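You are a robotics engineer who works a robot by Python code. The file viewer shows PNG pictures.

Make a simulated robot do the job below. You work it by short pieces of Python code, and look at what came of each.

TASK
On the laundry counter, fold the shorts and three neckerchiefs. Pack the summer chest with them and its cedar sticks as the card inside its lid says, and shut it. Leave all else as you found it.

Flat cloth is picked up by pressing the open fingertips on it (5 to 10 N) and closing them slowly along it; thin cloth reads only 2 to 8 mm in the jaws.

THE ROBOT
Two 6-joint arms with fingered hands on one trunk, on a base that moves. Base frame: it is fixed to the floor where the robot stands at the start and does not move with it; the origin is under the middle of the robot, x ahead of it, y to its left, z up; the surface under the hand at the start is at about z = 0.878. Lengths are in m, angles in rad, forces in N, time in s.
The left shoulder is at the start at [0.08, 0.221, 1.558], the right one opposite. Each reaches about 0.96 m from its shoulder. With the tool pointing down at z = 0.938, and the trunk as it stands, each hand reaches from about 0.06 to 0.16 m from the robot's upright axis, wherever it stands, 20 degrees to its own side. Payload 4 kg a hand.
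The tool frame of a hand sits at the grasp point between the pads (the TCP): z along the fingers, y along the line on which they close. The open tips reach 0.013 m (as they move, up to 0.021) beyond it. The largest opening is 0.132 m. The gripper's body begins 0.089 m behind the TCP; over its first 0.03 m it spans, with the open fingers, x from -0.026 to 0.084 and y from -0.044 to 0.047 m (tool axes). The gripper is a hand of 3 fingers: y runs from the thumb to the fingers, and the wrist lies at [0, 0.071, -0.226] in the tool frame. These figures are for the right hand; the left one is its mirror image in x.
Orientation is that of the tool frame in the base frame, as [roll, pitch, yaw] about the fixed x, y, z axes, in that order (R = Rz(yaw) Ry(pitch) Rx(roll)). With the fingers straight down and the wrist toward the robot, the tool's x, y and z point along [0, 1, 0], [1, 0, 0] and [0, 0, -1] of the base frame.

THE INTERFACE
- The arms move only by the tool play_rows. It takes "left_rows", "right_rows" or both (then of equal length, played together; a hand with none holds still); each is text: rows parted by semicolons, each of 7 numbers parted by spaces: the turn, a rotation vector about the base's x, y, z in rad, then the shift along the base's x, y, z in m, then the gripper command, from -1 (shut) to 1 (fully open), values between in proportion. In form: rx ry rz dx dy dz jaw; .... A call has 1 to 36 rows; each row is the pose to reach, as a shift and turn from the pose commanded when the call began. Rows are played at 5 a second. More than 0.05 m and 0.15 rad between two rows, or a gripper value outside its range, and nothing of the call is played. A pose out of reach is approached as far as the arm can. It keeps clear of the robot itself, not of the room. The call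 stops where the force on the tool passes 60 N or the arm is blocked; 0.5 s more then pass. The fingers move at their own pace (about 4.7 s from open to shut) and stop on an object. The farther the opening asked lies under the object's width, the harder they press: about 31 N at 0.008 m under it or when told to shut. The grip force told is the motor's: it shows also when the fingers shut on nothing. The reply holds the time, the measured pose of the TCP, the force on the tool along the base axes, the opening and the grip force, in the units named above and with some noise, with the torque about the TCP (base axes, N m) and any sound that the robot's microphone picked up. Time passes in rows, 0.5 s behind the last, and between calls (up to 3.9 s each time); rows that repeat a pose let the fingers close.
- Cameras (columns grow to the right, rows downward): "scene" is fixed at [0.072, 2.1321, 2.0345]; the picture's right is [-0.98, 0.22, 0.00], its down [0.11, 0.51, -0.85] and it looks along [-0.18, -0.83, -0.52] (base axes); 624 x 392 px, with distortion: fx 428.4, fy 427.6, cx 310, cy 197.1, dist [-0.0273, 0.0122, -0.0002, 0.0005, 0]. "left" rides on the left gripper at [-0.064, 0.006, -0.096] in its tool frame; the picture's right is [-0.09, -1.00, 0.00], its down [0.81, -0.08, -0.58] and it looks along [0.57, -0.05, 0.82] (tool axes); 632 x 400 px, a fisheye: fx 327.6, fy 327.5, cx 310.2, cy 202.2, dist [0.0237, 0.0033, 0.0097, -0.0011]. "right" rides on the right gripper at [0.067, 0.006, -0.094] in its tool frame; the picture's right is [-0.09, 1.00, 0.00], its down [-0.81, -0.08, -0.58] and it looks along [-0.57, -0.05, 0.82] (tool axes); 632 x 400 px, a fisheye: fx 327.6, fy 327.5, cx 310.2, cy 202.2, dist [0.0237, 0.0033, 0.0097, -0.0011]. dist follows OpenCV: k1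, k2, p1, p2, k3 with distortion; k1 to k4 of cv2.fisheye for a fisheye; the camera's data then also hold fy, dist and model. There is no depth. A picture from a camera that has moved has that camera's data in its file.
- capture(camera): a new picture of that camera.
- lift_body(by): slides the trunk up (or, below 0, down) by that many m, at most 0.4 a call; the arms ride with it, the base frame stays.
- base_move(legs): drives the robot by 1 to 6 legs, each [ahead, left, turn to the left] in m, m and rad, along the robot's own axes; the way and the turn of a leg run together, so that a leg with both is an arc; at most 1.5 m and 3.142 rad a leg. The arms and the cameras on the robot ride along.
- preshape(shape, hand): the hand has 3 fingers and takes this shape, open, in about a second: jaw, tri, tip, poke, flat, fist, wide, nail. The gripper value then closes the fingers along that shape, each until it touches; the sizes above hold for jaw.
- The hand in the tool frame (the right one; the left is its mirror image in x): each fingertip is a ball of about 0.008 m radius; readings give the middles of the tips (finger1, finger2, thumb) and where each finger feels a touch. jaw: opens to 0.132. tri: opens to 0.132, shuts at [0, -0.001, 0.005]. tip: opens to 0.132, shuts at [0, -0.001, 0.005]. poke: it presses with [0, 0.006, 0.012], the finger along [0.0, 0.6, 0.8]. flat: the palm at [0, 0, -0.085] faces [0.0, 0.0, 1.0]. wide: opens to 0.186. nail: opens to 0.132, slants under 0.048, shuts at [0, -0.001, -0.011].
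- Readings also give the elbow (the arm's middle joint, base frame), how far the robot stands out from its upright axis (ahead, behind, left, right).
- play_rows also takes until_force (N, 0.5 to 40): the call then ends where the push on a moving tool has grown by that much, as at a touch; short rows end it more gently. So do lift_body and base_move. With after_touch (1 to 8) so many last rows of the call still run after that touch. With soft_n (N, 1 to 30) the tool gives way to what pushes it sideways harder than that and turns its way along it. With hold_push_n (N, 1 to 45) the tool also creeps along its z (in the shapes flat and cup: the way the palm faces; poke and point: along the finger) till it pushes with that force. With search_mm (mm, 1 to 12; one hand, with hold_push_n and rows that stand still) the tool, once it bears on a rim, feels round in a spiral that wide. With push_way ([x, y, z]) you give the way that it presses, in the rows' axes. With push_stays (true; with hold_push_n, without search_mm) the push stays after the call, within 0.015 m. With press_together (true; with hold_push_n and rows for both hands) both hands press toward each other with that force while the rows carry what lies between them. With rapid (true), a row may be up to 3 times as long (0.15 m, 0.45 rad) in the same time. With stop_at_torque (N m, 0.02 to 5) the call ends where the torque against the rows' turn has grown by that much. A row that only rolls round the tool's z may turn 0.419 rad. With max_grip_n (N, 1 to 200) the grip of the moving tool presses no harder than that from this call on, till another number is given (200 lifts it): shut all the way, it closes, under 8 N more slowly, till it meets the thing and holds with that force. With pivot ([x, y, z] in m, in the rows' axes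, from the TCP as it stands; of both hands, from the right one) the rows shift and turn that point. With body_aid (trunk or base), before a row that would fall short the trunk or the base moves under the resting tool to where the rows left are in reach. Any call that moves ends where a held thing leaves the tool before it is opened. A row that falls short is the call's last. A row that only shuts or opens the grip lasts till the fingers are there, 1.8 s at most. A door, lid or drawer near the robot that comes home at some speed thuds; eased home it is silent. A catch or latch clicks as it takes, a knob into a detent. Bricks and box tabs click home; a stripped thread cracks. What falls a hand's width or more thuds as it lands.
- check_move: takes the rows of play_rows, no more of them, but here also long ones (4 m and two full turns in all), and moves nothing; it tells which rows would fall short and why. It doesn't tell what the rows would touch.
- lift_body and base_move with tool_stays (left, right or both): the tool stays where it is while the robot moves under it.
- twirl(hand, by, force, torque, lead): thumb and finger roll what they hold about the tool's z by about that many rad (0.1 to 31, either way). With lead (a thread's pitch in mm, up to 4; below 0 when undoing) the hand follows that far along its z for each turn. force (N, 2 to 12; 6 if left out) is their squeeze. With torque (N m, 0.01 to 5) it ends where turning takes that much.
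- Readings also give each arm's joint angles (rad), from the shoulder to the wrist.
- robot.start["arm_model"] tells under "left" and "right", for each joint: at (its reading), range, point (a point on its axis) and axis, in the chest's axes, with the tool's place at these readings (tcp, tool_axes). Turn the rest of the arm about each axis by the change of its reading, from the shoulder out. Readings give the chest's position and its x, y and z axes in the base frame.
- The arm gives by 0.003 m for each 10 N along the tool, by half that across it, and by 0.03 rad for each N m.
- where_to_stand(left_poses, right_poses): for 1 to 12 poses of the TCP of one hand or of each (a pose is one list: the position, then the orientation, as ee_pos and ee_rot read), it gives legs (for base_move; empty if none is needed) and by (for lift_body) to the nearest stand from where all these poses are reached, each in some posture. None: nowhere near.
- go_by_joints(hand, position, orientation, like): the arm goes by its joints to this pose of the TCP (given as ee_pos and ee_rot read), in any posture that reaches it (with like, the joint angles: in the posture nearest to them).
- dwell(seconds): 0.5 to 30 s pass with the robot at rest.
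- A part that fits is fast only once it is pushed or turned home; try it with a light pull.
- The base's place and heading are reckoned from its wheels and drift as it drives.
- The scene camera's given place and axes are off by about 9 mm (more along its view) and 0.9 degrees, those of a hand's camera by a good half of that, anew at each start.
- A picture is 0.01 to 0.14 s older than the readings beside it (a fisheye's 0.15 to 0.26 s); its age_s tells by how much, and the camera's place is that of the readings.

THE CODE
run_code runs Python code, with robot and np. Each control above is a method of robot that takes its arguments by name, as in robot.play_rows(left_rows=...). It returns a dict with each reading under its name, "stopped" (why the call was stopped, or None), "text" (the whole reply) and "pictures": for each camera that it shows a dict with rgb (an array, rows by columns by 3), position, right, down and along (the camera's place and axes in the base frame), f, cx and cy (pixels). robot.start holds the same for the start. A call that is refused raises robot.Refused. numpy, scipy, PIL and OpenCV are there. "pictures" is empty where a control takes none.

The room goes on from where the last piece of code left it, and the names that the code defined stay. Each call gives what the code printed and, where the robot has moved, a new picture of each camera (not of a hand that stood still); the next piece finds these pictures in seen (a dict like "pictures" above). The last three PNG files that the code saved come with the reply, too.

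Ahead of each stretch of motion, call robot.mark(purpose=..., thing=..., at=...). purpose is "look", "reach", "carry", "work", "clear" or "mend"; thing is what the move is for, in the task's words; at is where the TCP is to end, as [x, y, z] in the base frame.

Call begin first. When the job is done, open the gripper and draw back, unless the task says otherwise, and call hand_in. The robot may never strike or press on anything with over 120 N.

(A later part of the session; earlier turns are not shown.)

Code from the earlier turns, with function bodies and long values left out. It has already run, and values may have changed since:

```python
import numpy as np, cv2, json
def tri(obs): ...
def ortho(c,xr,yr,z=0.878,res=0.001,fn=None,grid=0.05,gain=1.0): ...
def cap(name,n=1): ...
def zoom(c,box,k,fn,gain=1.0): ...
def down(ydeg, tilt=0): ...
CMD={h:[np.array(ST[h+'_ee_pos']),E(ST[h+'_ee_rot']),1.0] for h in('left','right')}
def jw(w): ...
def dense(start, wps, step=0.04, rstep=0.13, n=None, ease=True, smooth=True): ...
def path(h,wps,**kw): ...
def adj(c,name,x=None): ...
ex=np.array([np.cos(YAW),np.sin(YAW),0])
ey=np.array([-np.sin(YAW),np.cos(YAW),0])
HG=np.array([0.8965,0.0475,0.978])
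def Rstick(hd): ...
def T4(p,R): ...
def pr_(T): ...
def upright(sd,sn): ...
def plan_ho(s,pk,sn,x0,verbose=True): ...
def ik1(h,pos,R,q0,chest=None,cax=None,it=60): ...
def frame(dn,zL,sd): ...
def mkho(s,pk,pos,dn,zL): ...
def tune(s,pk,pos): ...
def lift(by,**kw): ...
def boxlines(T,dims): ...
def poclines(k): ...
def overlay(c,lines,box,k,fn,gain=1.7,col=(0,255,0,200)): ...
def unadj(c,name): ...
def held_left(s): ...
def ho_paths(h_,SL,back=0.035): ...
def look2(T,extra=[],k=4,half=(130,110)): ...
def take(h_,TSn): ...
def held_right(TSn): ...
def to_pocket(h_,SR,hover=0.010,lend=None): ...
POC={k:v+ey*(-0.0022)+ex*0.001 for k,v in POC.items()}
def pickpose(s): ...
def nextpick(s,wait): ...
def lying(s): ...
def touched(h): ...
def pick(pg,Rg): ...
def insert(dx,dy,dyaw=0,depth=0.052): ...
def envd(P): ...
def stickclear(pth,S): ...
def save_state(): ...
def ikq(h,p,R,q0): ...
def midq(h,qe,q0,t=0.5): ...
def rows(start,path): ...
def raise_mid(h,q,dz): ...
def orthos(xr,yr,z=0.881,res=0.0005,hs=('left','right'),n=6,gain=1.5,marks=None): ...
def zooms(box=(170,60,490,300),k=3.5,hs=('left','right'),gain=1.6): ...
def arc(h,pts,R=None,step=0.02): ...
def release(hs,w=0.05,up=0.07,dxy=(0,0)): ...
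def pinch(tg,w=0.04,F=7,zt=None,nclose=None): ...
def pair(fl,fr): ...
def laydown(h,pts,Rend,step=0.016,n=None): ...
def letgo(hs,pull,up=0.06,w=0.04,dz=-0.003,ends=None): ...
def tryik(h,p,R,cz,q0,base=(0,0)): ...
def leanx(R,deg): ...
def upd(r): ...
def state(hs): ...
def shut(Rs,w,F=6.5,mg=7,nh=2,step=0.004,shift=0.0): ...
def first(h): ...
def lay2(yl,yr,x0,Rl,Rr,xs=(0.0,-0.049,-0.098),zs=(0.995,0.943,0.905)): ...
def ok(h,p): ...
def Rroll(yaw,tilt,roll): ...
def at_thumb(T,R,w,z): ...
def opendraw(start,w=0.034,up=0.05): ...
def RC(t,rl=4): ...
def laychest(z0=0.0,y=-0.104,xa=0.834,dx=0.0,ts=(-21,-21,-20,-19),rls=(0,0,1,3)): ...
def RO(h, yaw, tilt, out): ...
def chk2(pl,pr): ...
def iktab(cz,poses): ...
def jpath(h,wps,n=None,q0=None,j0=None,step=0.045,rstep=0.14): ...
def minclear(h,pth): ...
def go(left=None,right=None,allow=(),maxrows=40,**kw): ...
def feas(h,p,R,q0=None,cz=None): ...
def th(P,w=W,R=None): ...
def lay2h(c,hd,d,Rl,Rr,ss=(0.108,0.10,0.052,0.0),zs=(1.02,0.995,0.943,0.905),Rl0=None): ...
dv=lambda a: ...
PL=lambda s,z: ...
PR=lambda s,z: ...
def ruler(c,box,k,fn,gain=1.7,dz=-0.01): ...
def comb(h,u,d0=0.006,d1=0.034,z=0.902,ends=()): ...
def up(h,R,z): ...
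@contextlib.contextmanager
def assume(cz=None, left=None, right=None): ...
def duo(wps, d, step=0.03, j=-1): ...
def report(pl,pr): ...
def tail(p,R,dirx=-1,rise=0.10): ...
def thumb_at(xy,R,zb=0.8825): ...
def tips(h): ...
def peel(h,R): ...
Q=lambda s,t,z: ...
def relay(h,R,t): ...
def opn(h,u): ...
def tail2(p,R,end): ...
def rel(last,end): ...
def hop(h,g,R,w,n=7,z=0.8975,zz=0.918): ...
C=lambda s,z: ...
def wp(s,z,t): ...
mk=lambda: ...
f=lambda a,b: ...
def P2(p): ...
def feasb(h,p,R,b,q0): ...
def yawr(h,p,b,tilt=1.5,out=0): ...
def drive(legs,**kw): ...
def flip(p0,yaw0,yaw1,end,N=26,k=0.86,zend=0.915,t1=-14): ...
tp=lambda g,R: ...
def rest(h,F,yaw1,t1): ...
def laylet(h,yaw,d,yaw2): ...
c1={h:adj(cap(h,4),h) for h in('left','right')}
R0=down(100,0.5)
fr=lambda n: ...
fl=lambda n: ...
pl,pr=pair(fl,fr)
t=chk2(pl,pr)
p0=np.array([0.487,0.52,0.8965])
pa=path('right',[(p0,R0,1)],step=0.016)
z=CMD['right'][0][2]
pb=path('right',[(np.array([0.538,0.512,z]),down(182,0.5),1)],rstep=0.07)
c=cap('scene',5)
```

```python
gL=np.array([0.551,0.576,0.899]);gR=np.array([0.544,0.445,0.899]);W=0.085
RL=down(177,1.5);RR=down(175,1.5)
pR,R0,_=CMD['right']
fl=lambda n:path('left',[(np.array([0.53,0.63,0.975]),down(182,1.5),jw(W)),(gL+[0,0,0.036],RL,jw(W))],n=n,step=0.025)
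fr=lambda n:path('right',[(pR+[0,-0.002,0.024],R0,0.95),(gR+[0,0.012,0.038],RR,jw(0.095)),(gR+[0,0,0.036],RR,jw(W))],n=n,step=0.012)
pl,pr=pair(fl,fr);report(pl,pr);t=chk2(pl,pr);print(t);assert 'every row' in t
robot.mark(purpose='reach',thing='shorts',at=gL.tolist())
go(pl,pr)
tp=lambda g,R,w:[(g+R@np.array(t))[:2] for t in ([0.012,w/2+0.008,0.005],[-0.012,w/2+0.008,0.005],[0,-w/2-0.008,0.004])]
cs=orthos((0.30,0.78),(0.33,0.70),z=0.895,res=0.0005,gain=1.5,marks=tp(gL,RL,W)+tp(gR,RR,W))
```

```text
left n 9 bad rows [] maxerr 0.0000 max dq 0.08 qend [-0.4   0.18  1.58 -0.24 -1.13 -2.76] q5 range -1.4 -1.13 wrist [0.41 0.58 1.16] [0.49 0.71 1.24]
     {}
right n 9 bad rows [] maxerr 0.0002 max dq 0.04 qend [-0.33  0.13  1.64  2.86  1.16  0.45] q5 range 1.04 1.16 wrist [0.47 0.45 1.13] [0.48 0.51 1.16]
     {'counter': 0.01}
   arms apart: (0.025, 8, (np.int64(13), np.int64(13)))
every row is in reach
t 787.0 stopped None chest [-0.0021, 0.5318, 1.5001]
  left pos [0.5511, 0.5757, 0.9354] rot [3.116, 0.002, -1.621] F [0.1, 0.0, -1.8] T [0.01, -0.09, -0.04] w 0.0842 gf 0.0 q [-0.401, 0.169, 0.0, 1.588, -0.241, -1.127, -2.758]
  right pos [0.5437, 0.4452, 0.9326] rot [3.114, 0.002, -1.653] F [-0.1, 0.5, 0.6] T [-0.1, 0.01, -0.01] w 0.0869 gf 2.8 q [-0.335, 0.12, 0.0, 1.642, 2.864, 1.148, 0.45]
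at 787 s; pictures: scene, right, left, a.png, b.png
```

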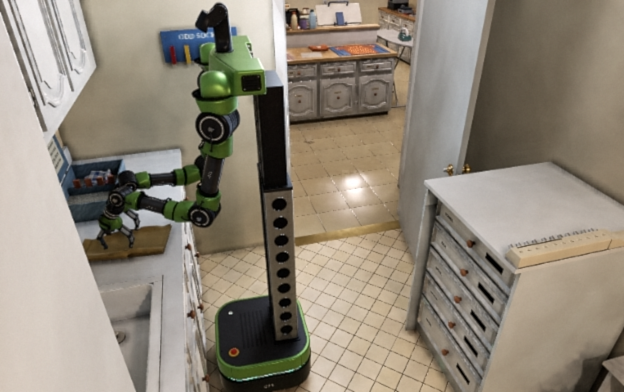

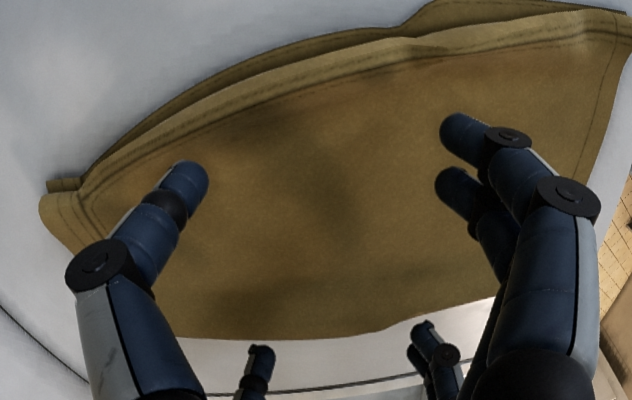

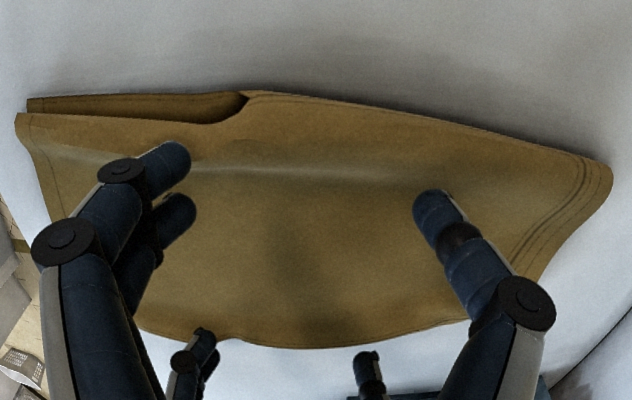

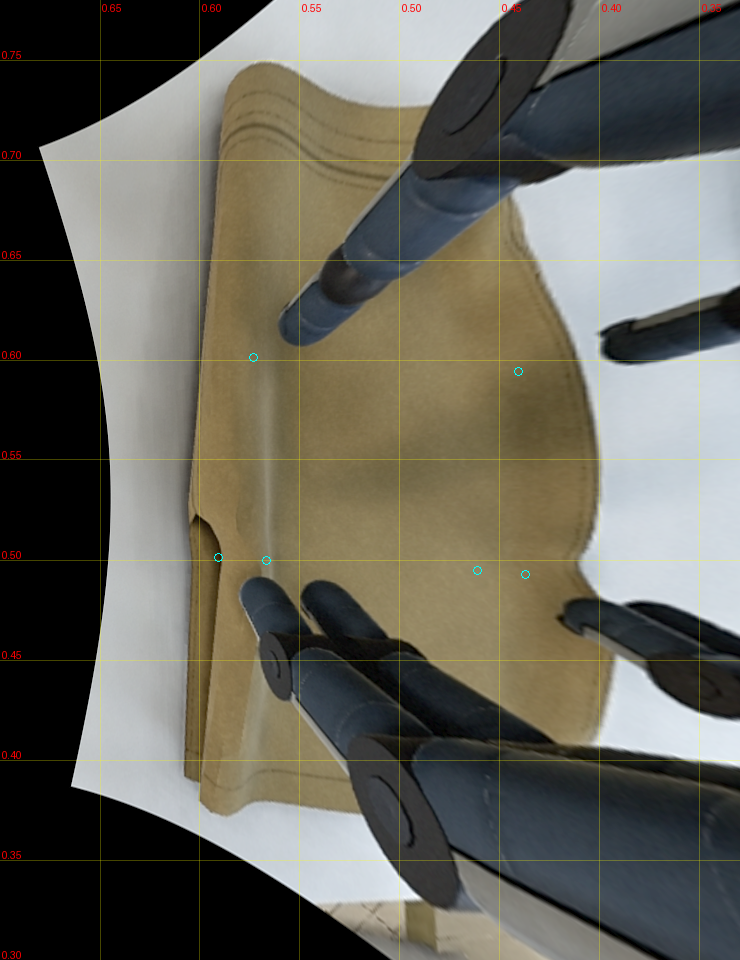

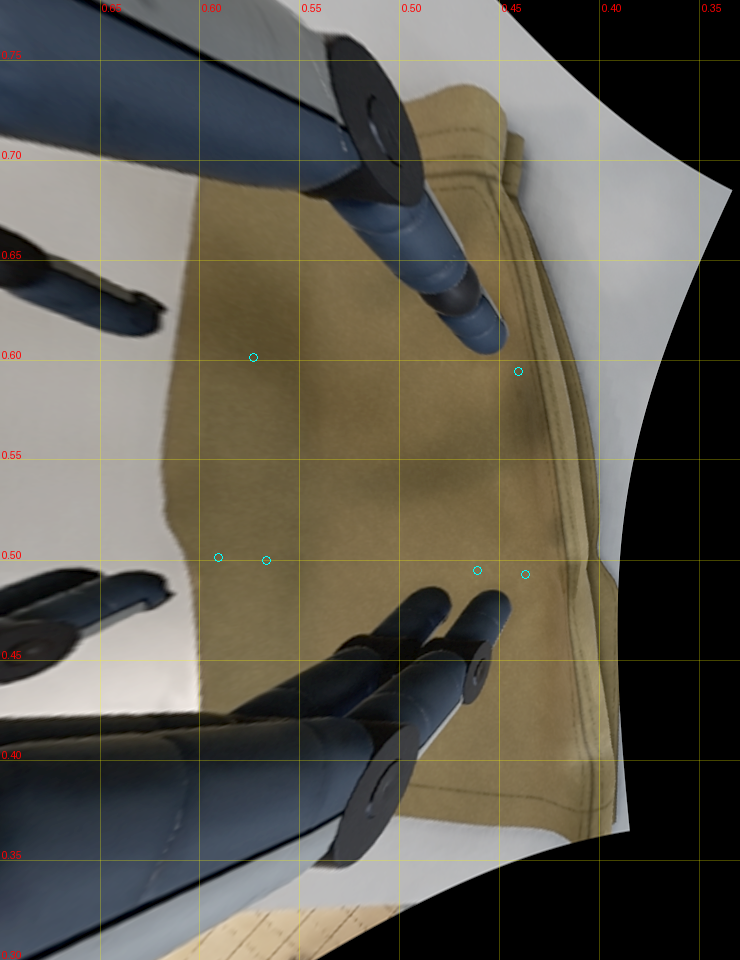

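```python
gL=np.array([0.553,0.568,0.8975]);gR=np.array([0.5465,0.4485,0.8975]);RR=down(175,1.5)
a,b=pair(lambda n:path('left',[(gL+[0,0,0.022],RL,jw(W)),(gL,RL,jw(W))],n=n,step=0.012),lambda n:path('right',[(gR+[0,0,0.022],RR,jw(W)),(gR,RR,jw(W))],n=n,step=0.012))
report(a,b);t=chk2(a,b);print(t);assert 'every row' in t
go(a,b)
robot.mark(purpose='work',thing='shorts',at=[0.553,0.568,0.895])
shut({'left':RL,'right':RR},W,F=7,mg=11,nh=2)
cs=zooms((110,0,550,330),2.6)
```

```text
left n 5 bad rows [] maxerr 0.0002 max dq 0.03 qend [-0.41  0.19  1.46 -0.26 -1.02 -2.72] q5 range -1.11 -1.02 wrist [0.49 0.57 1.12] [0.49 0.58 1.16]
     {'counter': 0.006}
right n 5 bad rows [] maxerr 0.0002 max dq 0.03 qend [-0.34  0.13  1.53  2.84  1.05  0.49] q5 range 1.05 1.14 wrist [0.48 0.45 1.12] [0.48 0.45 1.16]
     {'counter': 0.006}
   arms apart: (0.013, 2, (np.int64(13), np.int64(13)))
every row is in reach
t 788.5 stopped None chest [-0.0024, 0.5317, 1.5001]
  left pos [0.5533, 0.5674, 0.8978] rot [3.117, 0.0, -1.621] F [0.6, 0.4, -0.3] T [-0.04, -0.02, -0.04] w 0.0842 gf 0.0 q [-0.415, 0.182, 0.0, 1.463, -0.265, -1.019, -2.71]
  right pos [0.5465, 0.4484, 0.8963] rot [3.117, 0.0, -1.653] F [0.5, -0.1, 2.6] T [-0.08, 0.0, -0.03] w 0.0858 gf 0.0 q [-0.34, 0.127, 0.0, 1.527, 2.841, 1.045, 0.49]
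stopped: None
  left z [0.5532, 0.5669, 0.8938] F [-1.4, 0.6, 8.0] w 0.0161 gf 11.1 [[-0.0126, 0.0138, 0.0041], [0.0124, 0.0129, 0.0038], [0.0004, -0.0122, 0.0017]] {'left_mean force': [-0.3, -0.02, 6.56]}
  right z [0.5456, 0.4488, 0.8934] F [-0.1, 1.4, 6.9] w 0.0154 gf 11.1 [[0.0123, 0.0117, 0.0032], [-0.0116, 0.0119, 0.003], [0.0, -0.0112, 0.0013]] {'right_mean force': [0.02, 0.47, 6.53]}
at 799 s; pictures: scene, right, left, a.png, b.png
```

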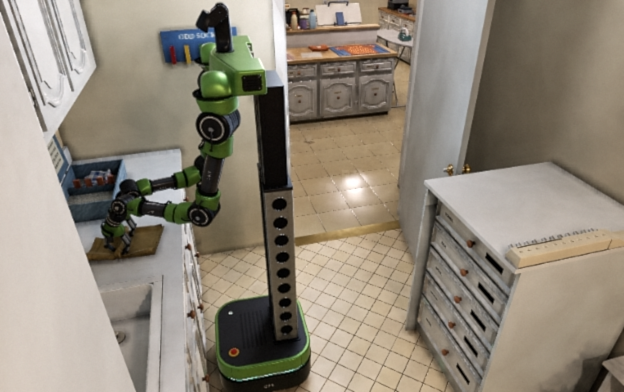

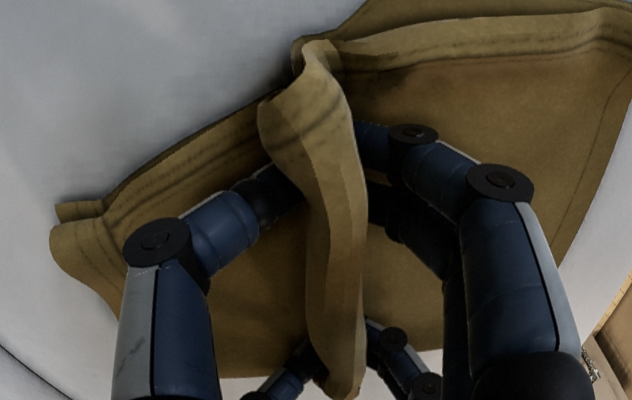

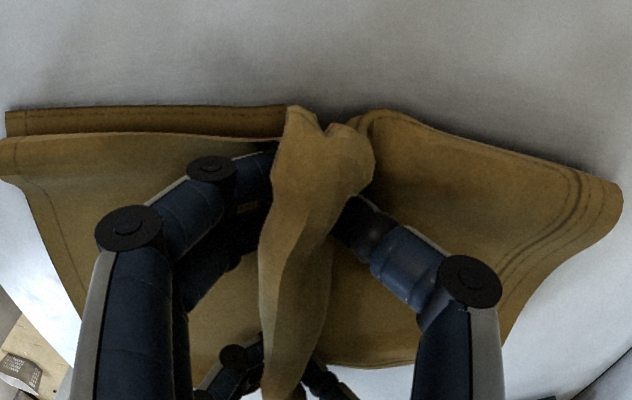

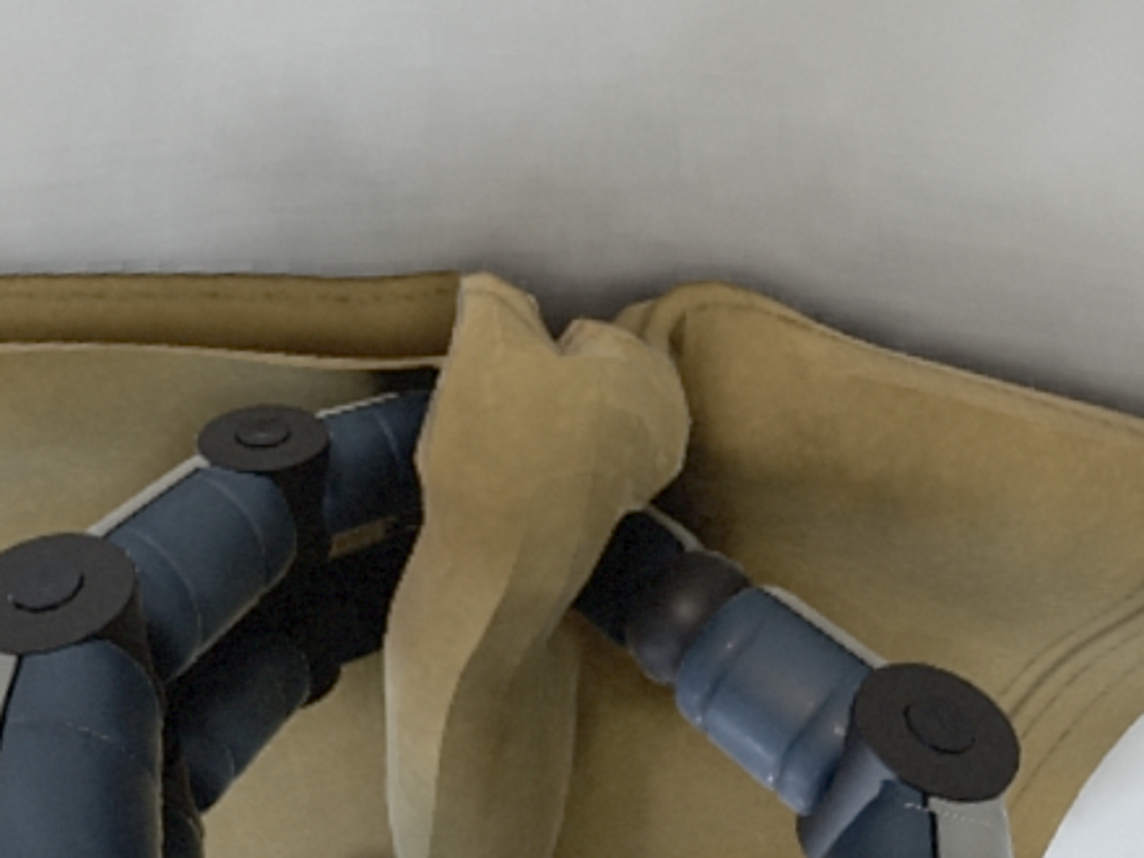

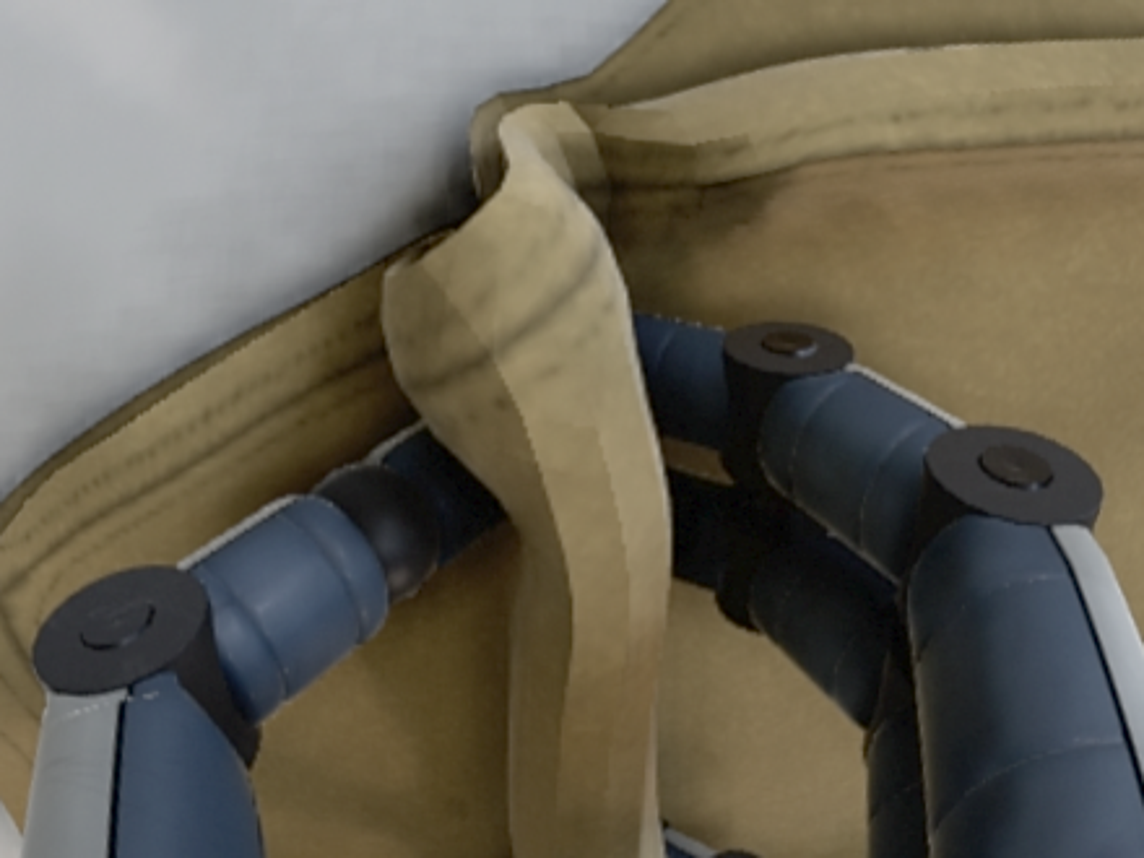

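```python
robot.mark(purpose='work',thing='shorts',at=[0.553,0.567,1.09])
pl,pr=up('left',RL,0.935),up('right',RR,0.935)
go(pl,pr,allow=('counter',));state(['left','right'])
cs=zooms((110,0,550,330),2.6)
c=cap('scene',5);zoom(c,(70,170,200,300),7,'c.png',1.2)
```

```text
t 801.1 stopped None chest [-0.0019, 0.5317, 1.5001]
  left pos [0.5531, 0.5673, 0.9303] rot [3.117, 0.0, -1.621] F [-0.1, -1.5, -3.4] T [0.0, -0.12, -0.06] w 0.0138 gf 11.0 q [-0.415, 0.182, 0.0, 1.559, -0.253, -1.112, -2.737]
  right pos [0.5458, 0.4485, 0.9321] rot [3.114, 0.0, -1.653] F [0.0, 1.8, -0.6] T [-0.05, -0.01, -0.03] w 0.0145 gf 10.9 q [-0.342, 0.129, 0.0, 1.632, 2.859, 1.148, 0.457]
  left z [0.5531, 0.5673, 0.9303] F [-0.1, -1.5, -3.4] w 0.0138 gf 11.0 [[-0.0124, 0.0115, 0.0029], [0.0126, 0.0122, 0.0042], [0.0002, -0.0113, 0.0022]] {}
  right z [0.5458, 0.4485, 0.9321] F [0.0, 1.8, -0.6] w 0.0145 gf 10.9 [[0.0118, 0.0107, 0.0034], [-0.0124, 0.0118, 0.0035], [0.0, -0.0112, 0.0013]] {}
at 802 s; pictures: scene, right, left, a.png, b.png, c.png
```

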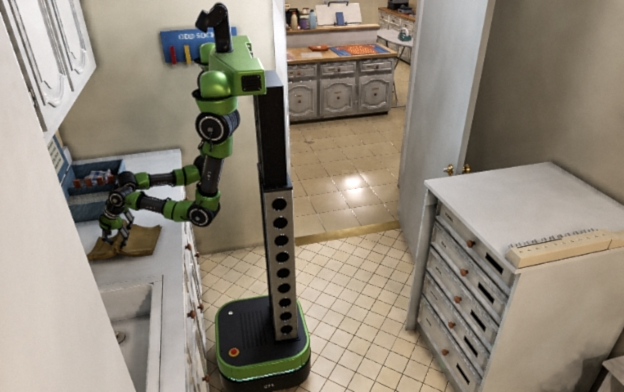

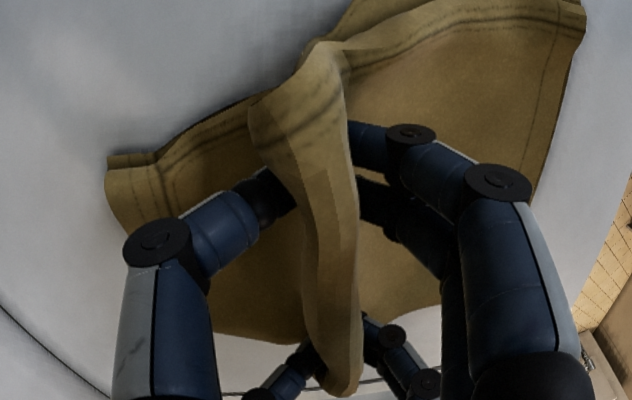

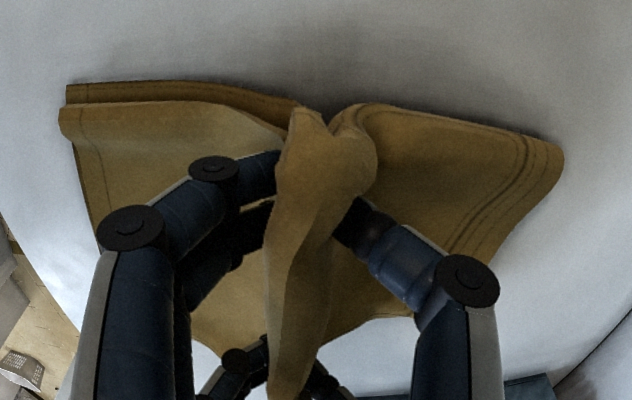

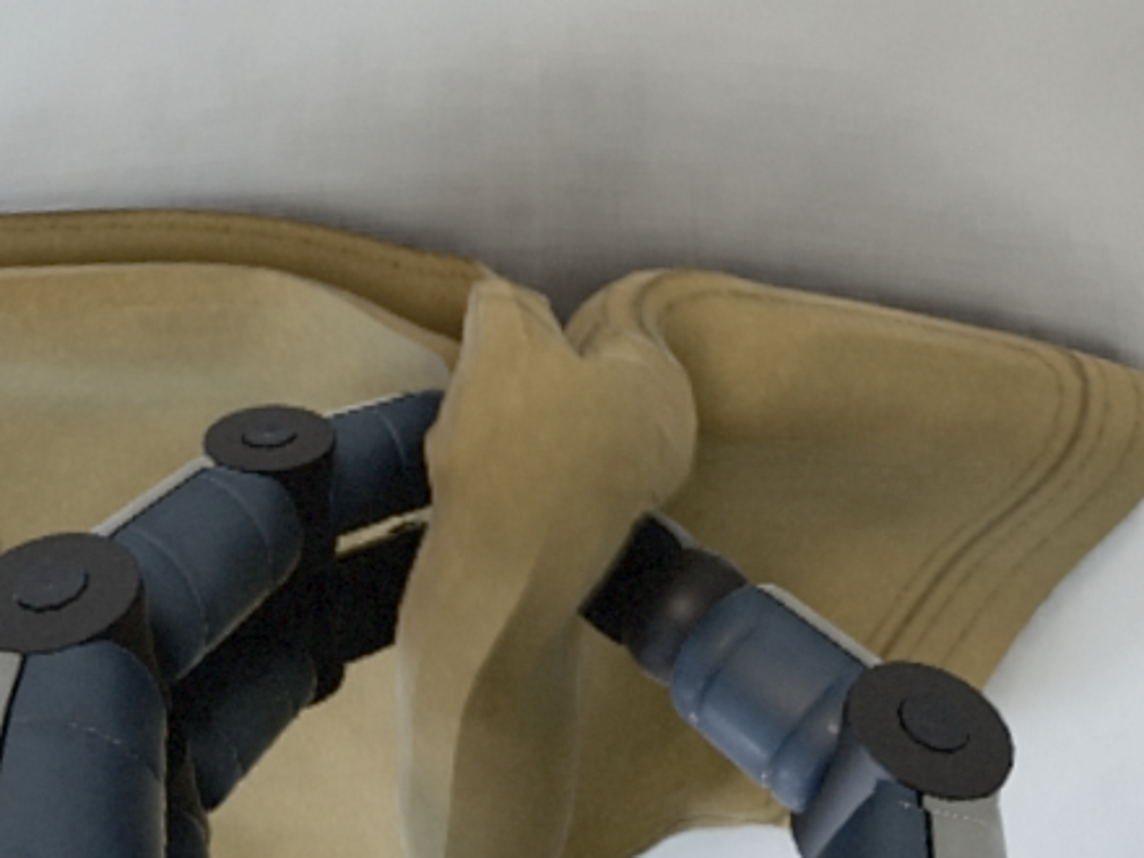

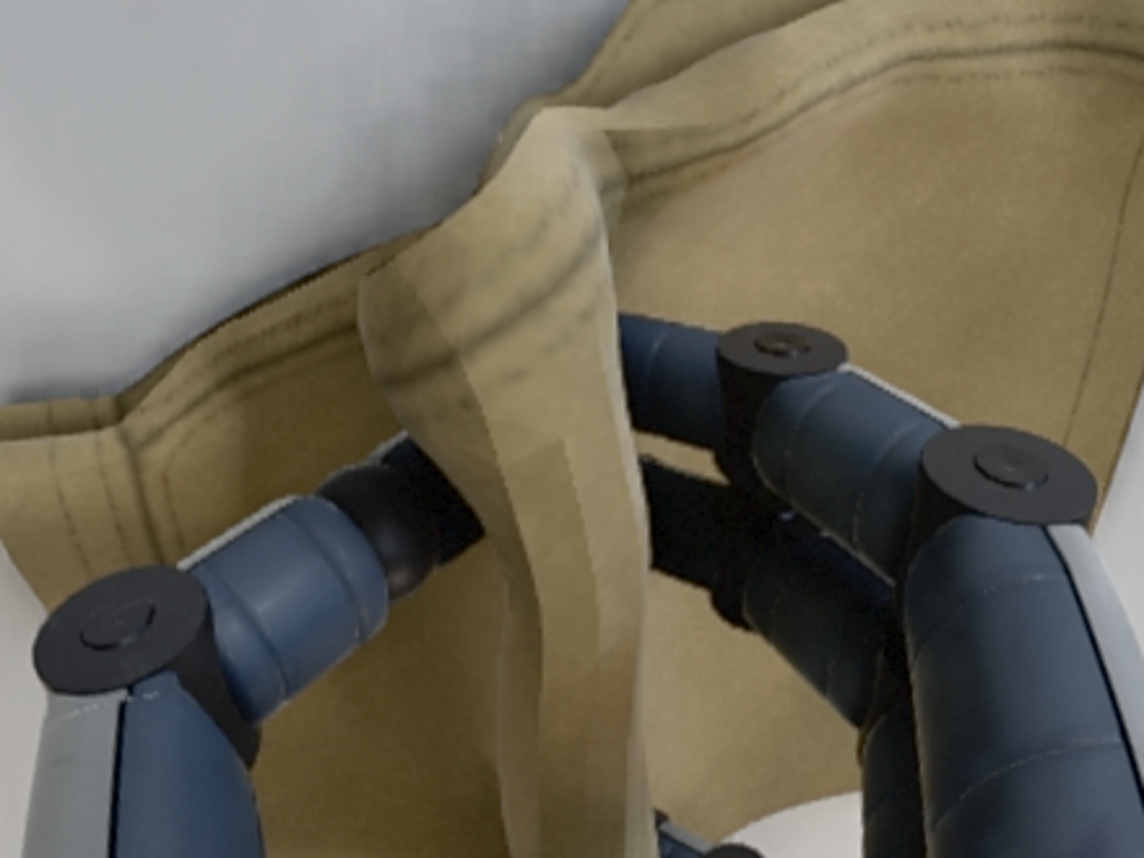

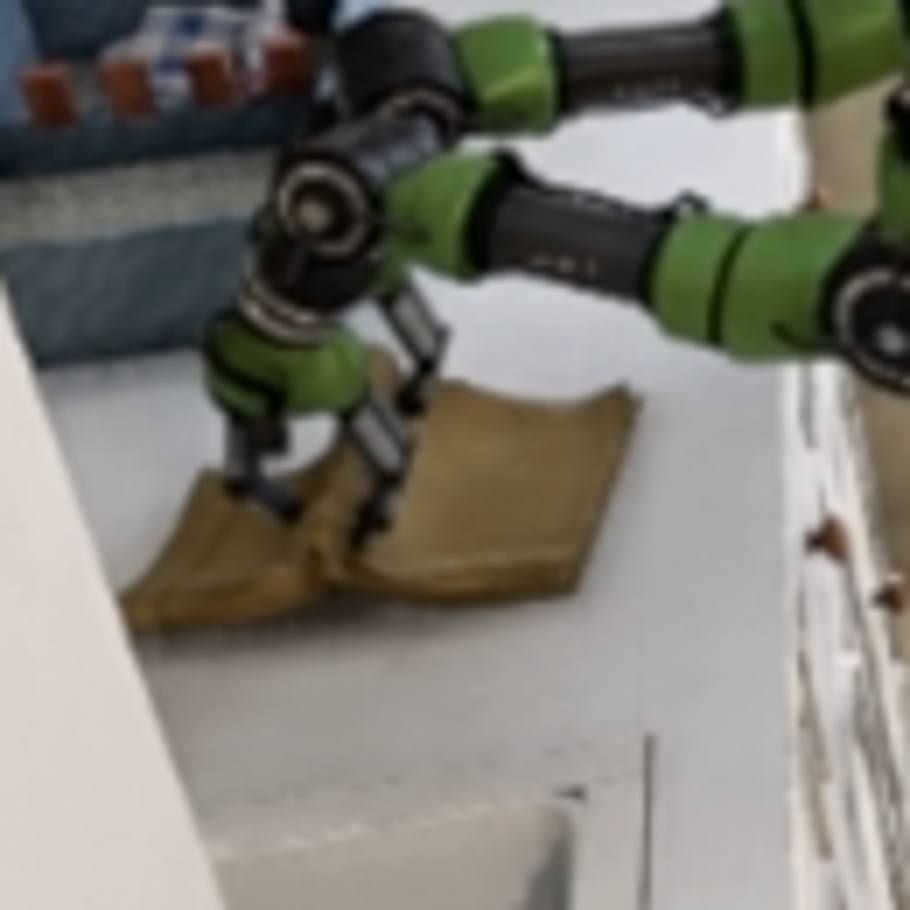

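```python
D=0.1175
pl,pr=duo([((0.55,0.508,1.03),177,down(177,-3),down(174,-3)),((0.56,0.515,1.165),178,down(177,-15),down(173,-15))],D,step=0.02)
report(pl,pr);t=chk2(pl,pr);print(t);assert 'every row' in t
robot.mark(purpose='carry',thing='shorts',at=[0.56,0.574,1.165])
go(pl,pr);state(['left','right'])
cs=zooms((110,0,550,330),2.6)
c=cap('scene',5);zoom(c,(70,150,200,280),7,'c.png',1.2)
```

```text
left n 13 bad rows [] maxerr 0.0001 max dq 0.06 qend [-0.44  0.26  2.11 -0.32 -1.45 -2.87] q5 range -1.45 -1.14 wrist [0.44 0.57 1.17] [0.49 0.58 1.36]
     {}
right n 13 bad rows [] maxerr 0.0001 max dq 0.05 qend [-0.43  0.24  2.13  2.7   1.5   0.37] q5 range 1.18 1.5 wrist [0.43 0.45 1.17] [0.48 0.47 1.36]
     {}
   arms apart: (0.005, 12, (np.int64(13), np.int64(13)))
every row is in reach
t 805.1 stopped None chest [-0.0018, 0.5318, 1.5001]
  left pos [0.5624, 0.5744, 1.1599] rot [-2.885, 0.0, -1.63] F [-0.5, -1.5, -3.7] T [0.07, -0.32, -0.06] w 0.0117 gf 11.0 q [-0.442, 0.248, 0.0, 2.108, -0.314, -1.443, -2.871]
  right pos [0.5588, 0.4561, 1.1614] rot [-2.883, 0.0, -1.688] F [0.2, 1.3, -0.2] T [-0.03, 0.06, -0.02] w 0.0145 gf 11.0 q [-0.424, 0.236, 0.0, 2.133, 2.705, 1.492, 0.368]
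  left z [0.5624, 0.5744, 1.1599] F [-0.5, -1.5, -3.7] w 0.0117 gf 11.0 [[-0.0122, 0.0113, 0.0042], [0.0126, 0.0122, 0.0042], [0.0004, -0.0119, 0.0031]] {}
  right z [0.5588, 0.4561, 1.1614] F [0.2, 1.3, -0.2] w 0.0145 gf 11.0 [[0.0118, 0.0107, 0.0034], [-0.0116, 0.0113, 0.004], [0.0, -0.0112, 0.0013]] {}
at 806 s; pictures: scene, right, left, a.png, b.png, c.png
```

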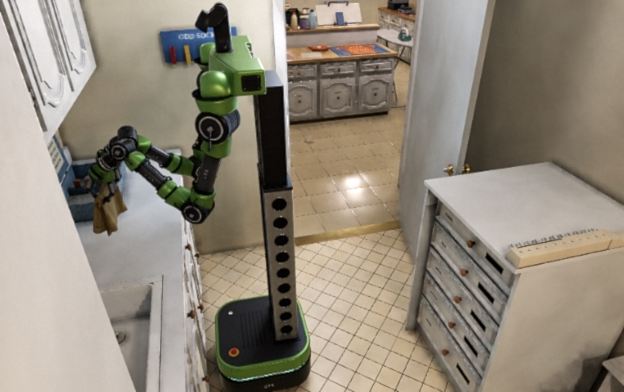

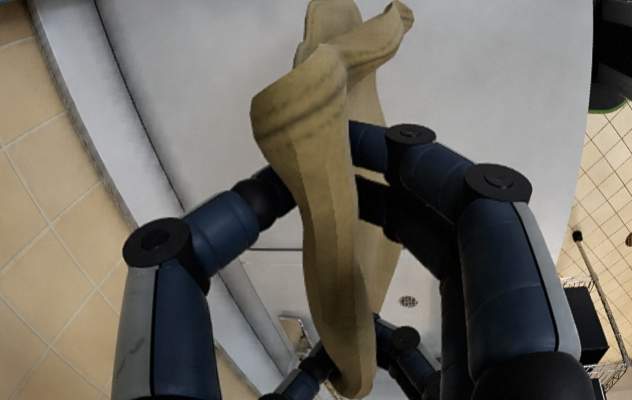

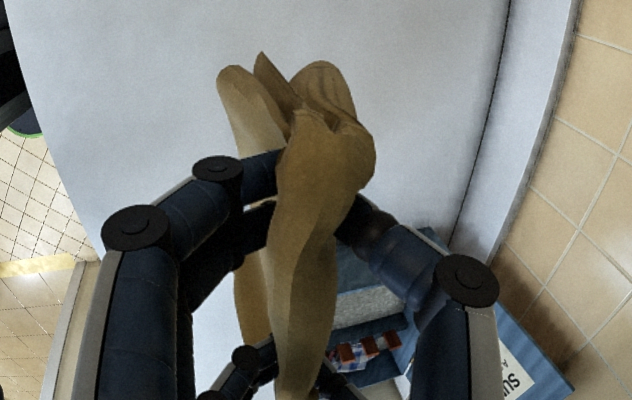

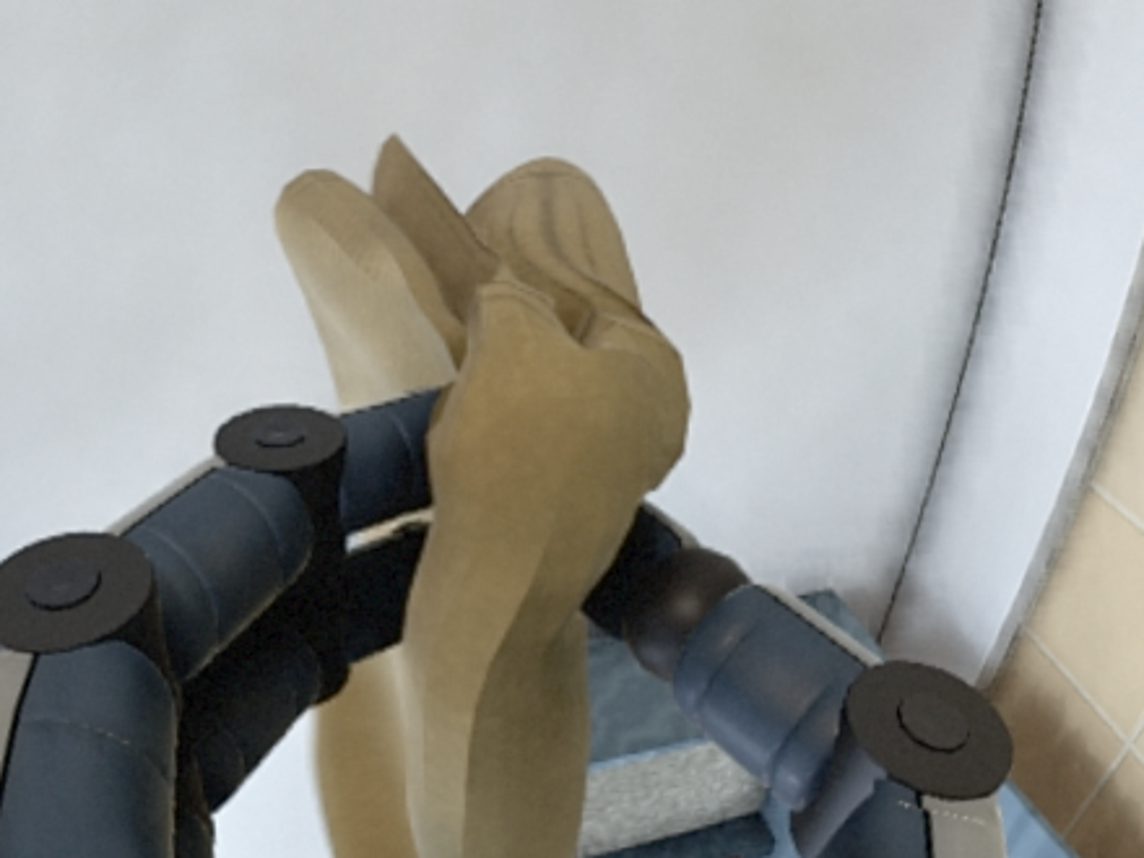

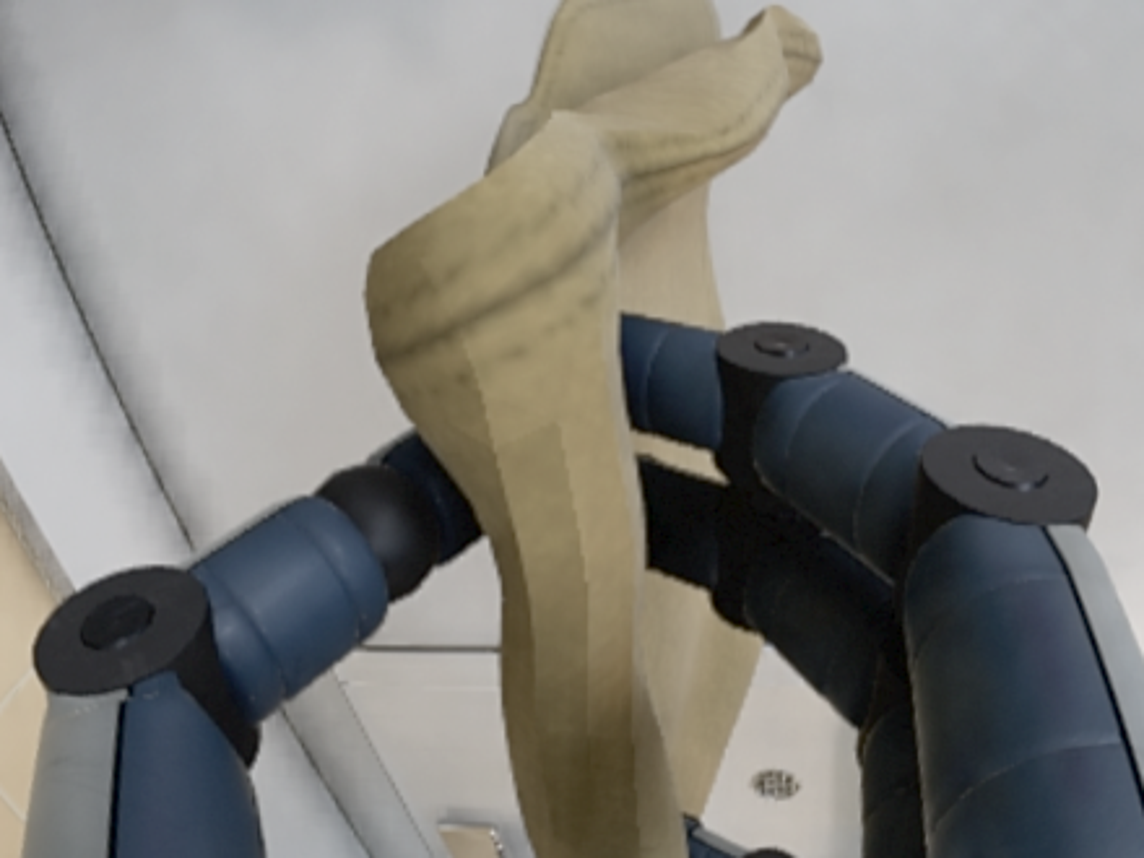

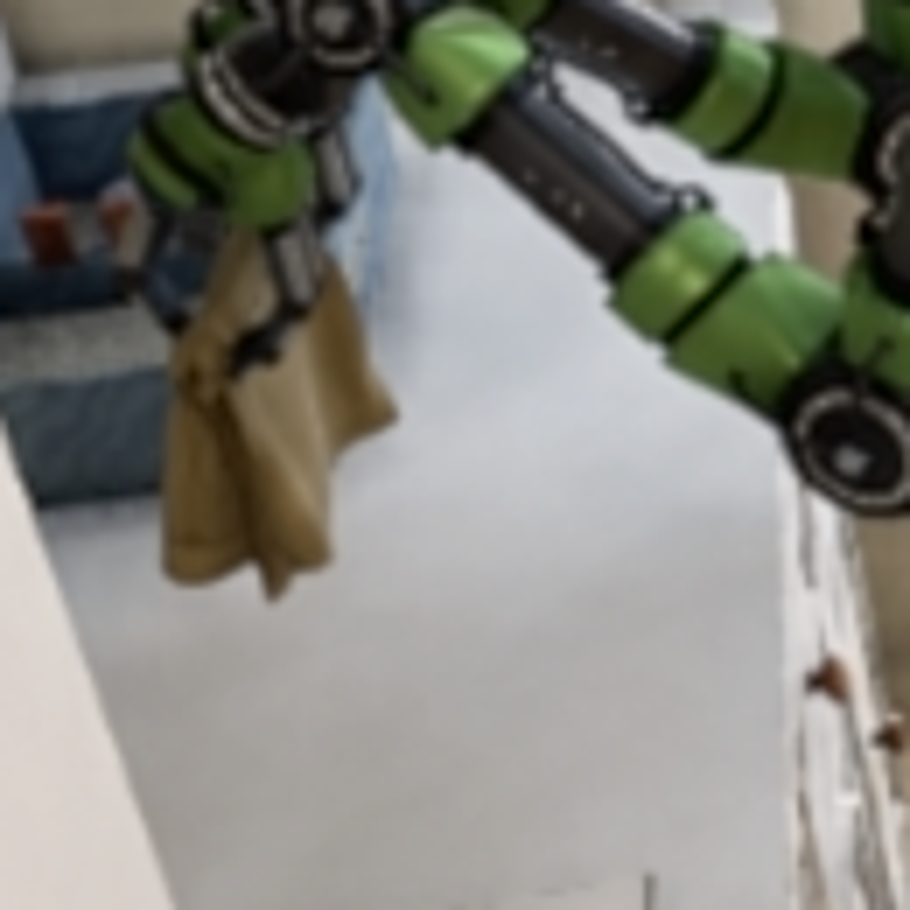

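```python
S=adj(c,'scene');L,Rr=cs['left'],cs['right']
sp=lambda u,v:(S,70+u/7-0.5,150+v/7-0.5)
for o in [[(L,262,51),sp(273,602)],[(L,224,69),sp(328,563)],[(Rr,412,20),sp(398,418)],[(L,322,61),sp(190,585)]]:
    p,e=tri(o);print(np.round(p,3),np.round(e,4))
im=ortho(L,(0.55,0.95),(-0.1,0.35),z=0.978,res=0.0005,gain=1.5);im.save('a.png')
print(np.round(HG,4),ex,ey,POC[4])
```

```text
[0.567 0.603 1.005] [0.0012 0.0012]
[0.536 0.594 1.021] [0.0007 0.0007]
[0.522 0.418 1.008] [0.0011 0.0011]
[0.61  0.597 1.019] [0.0014 0.0014]
[0.8965 0.0475 0.978 ] [0.9991 0.043  0.    ] [-0.043   0.9991  0.    ] [ 0.8396 -0.0038  0.924 ]
at 806 s; pictures: a.png
```

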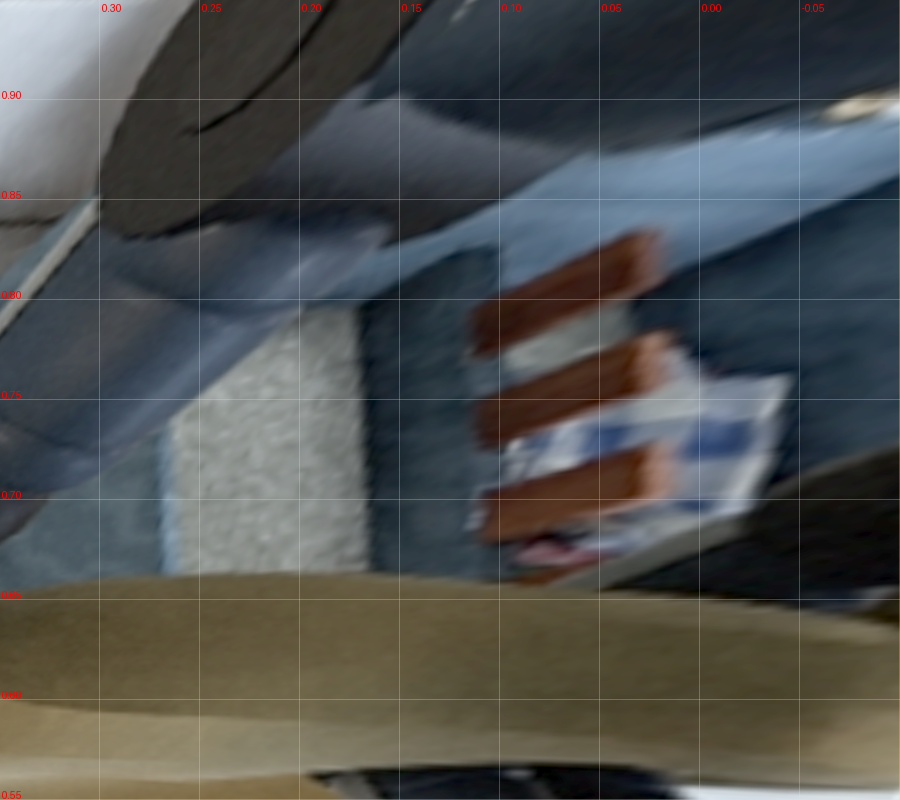

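```python
robot.mark(purpose='carry',thing='shorts',at=[0.567,0.165,1.16])
r=drive([[0.006,-0.415,0]]);print(r['robot x, y, heading'])
state(['left','right'])
cs=orthos((0.55,0.95),(-0.22,0.32),z=0.978,res=0.0006,gain=1.5)
c=cap('scene',5);zoom(c,(50,120,180,250),7,'c.png',1.2)
```

```text
t 808.9 stopped None chest [0.0025, 0.1204, 1.5001]
  left pos [0.566, 0.1643, 1.1602] rot [-2.885, -0.002, -1.627] F [-0.1, -1.6, -3.3] T [0.05, -0.24, -0.05] w 0.0117 gf 10.8 q [-0.442, 0.246, 0.0, 2.112, -0.314, -1.445, -2.871]
  right pos [0.5635, 0.0455, 1.1617] rot [-2.883, -0.002, -1.686] F [0.4, 2.0, 0.1] T [-0.06, 0.11, -0.04] w 0.0145 gf 10.6 q [-0.424, 0.236, 0.0, 2.133, 2.707, 1.492, 0.368]
[0.0028, 0.1179, -0.001]
  left z [0.566, 0.1643, 1.1602] F [-0.1, -1.6, -3.3] w 0.0117 gf 10.8 [[-0.0122, 0.0113, 0.0042], [0.0126, 0.0122, 0.0042], [0.0004, -0.0119, 0.0031]] {}
  right z [0.5635, 0.0455, 1.1617] F [0.4, 2.0, 0.1] w 0.0145 gf 10.6 [[0.0118, 0.0107, 0.0034], [-0.0116, 0.0113, 0.004], [0.0, -0.0112, 0.0013]] {}
at 810 s; pictures: scene, right, left, a.png, b.png, c.png
```

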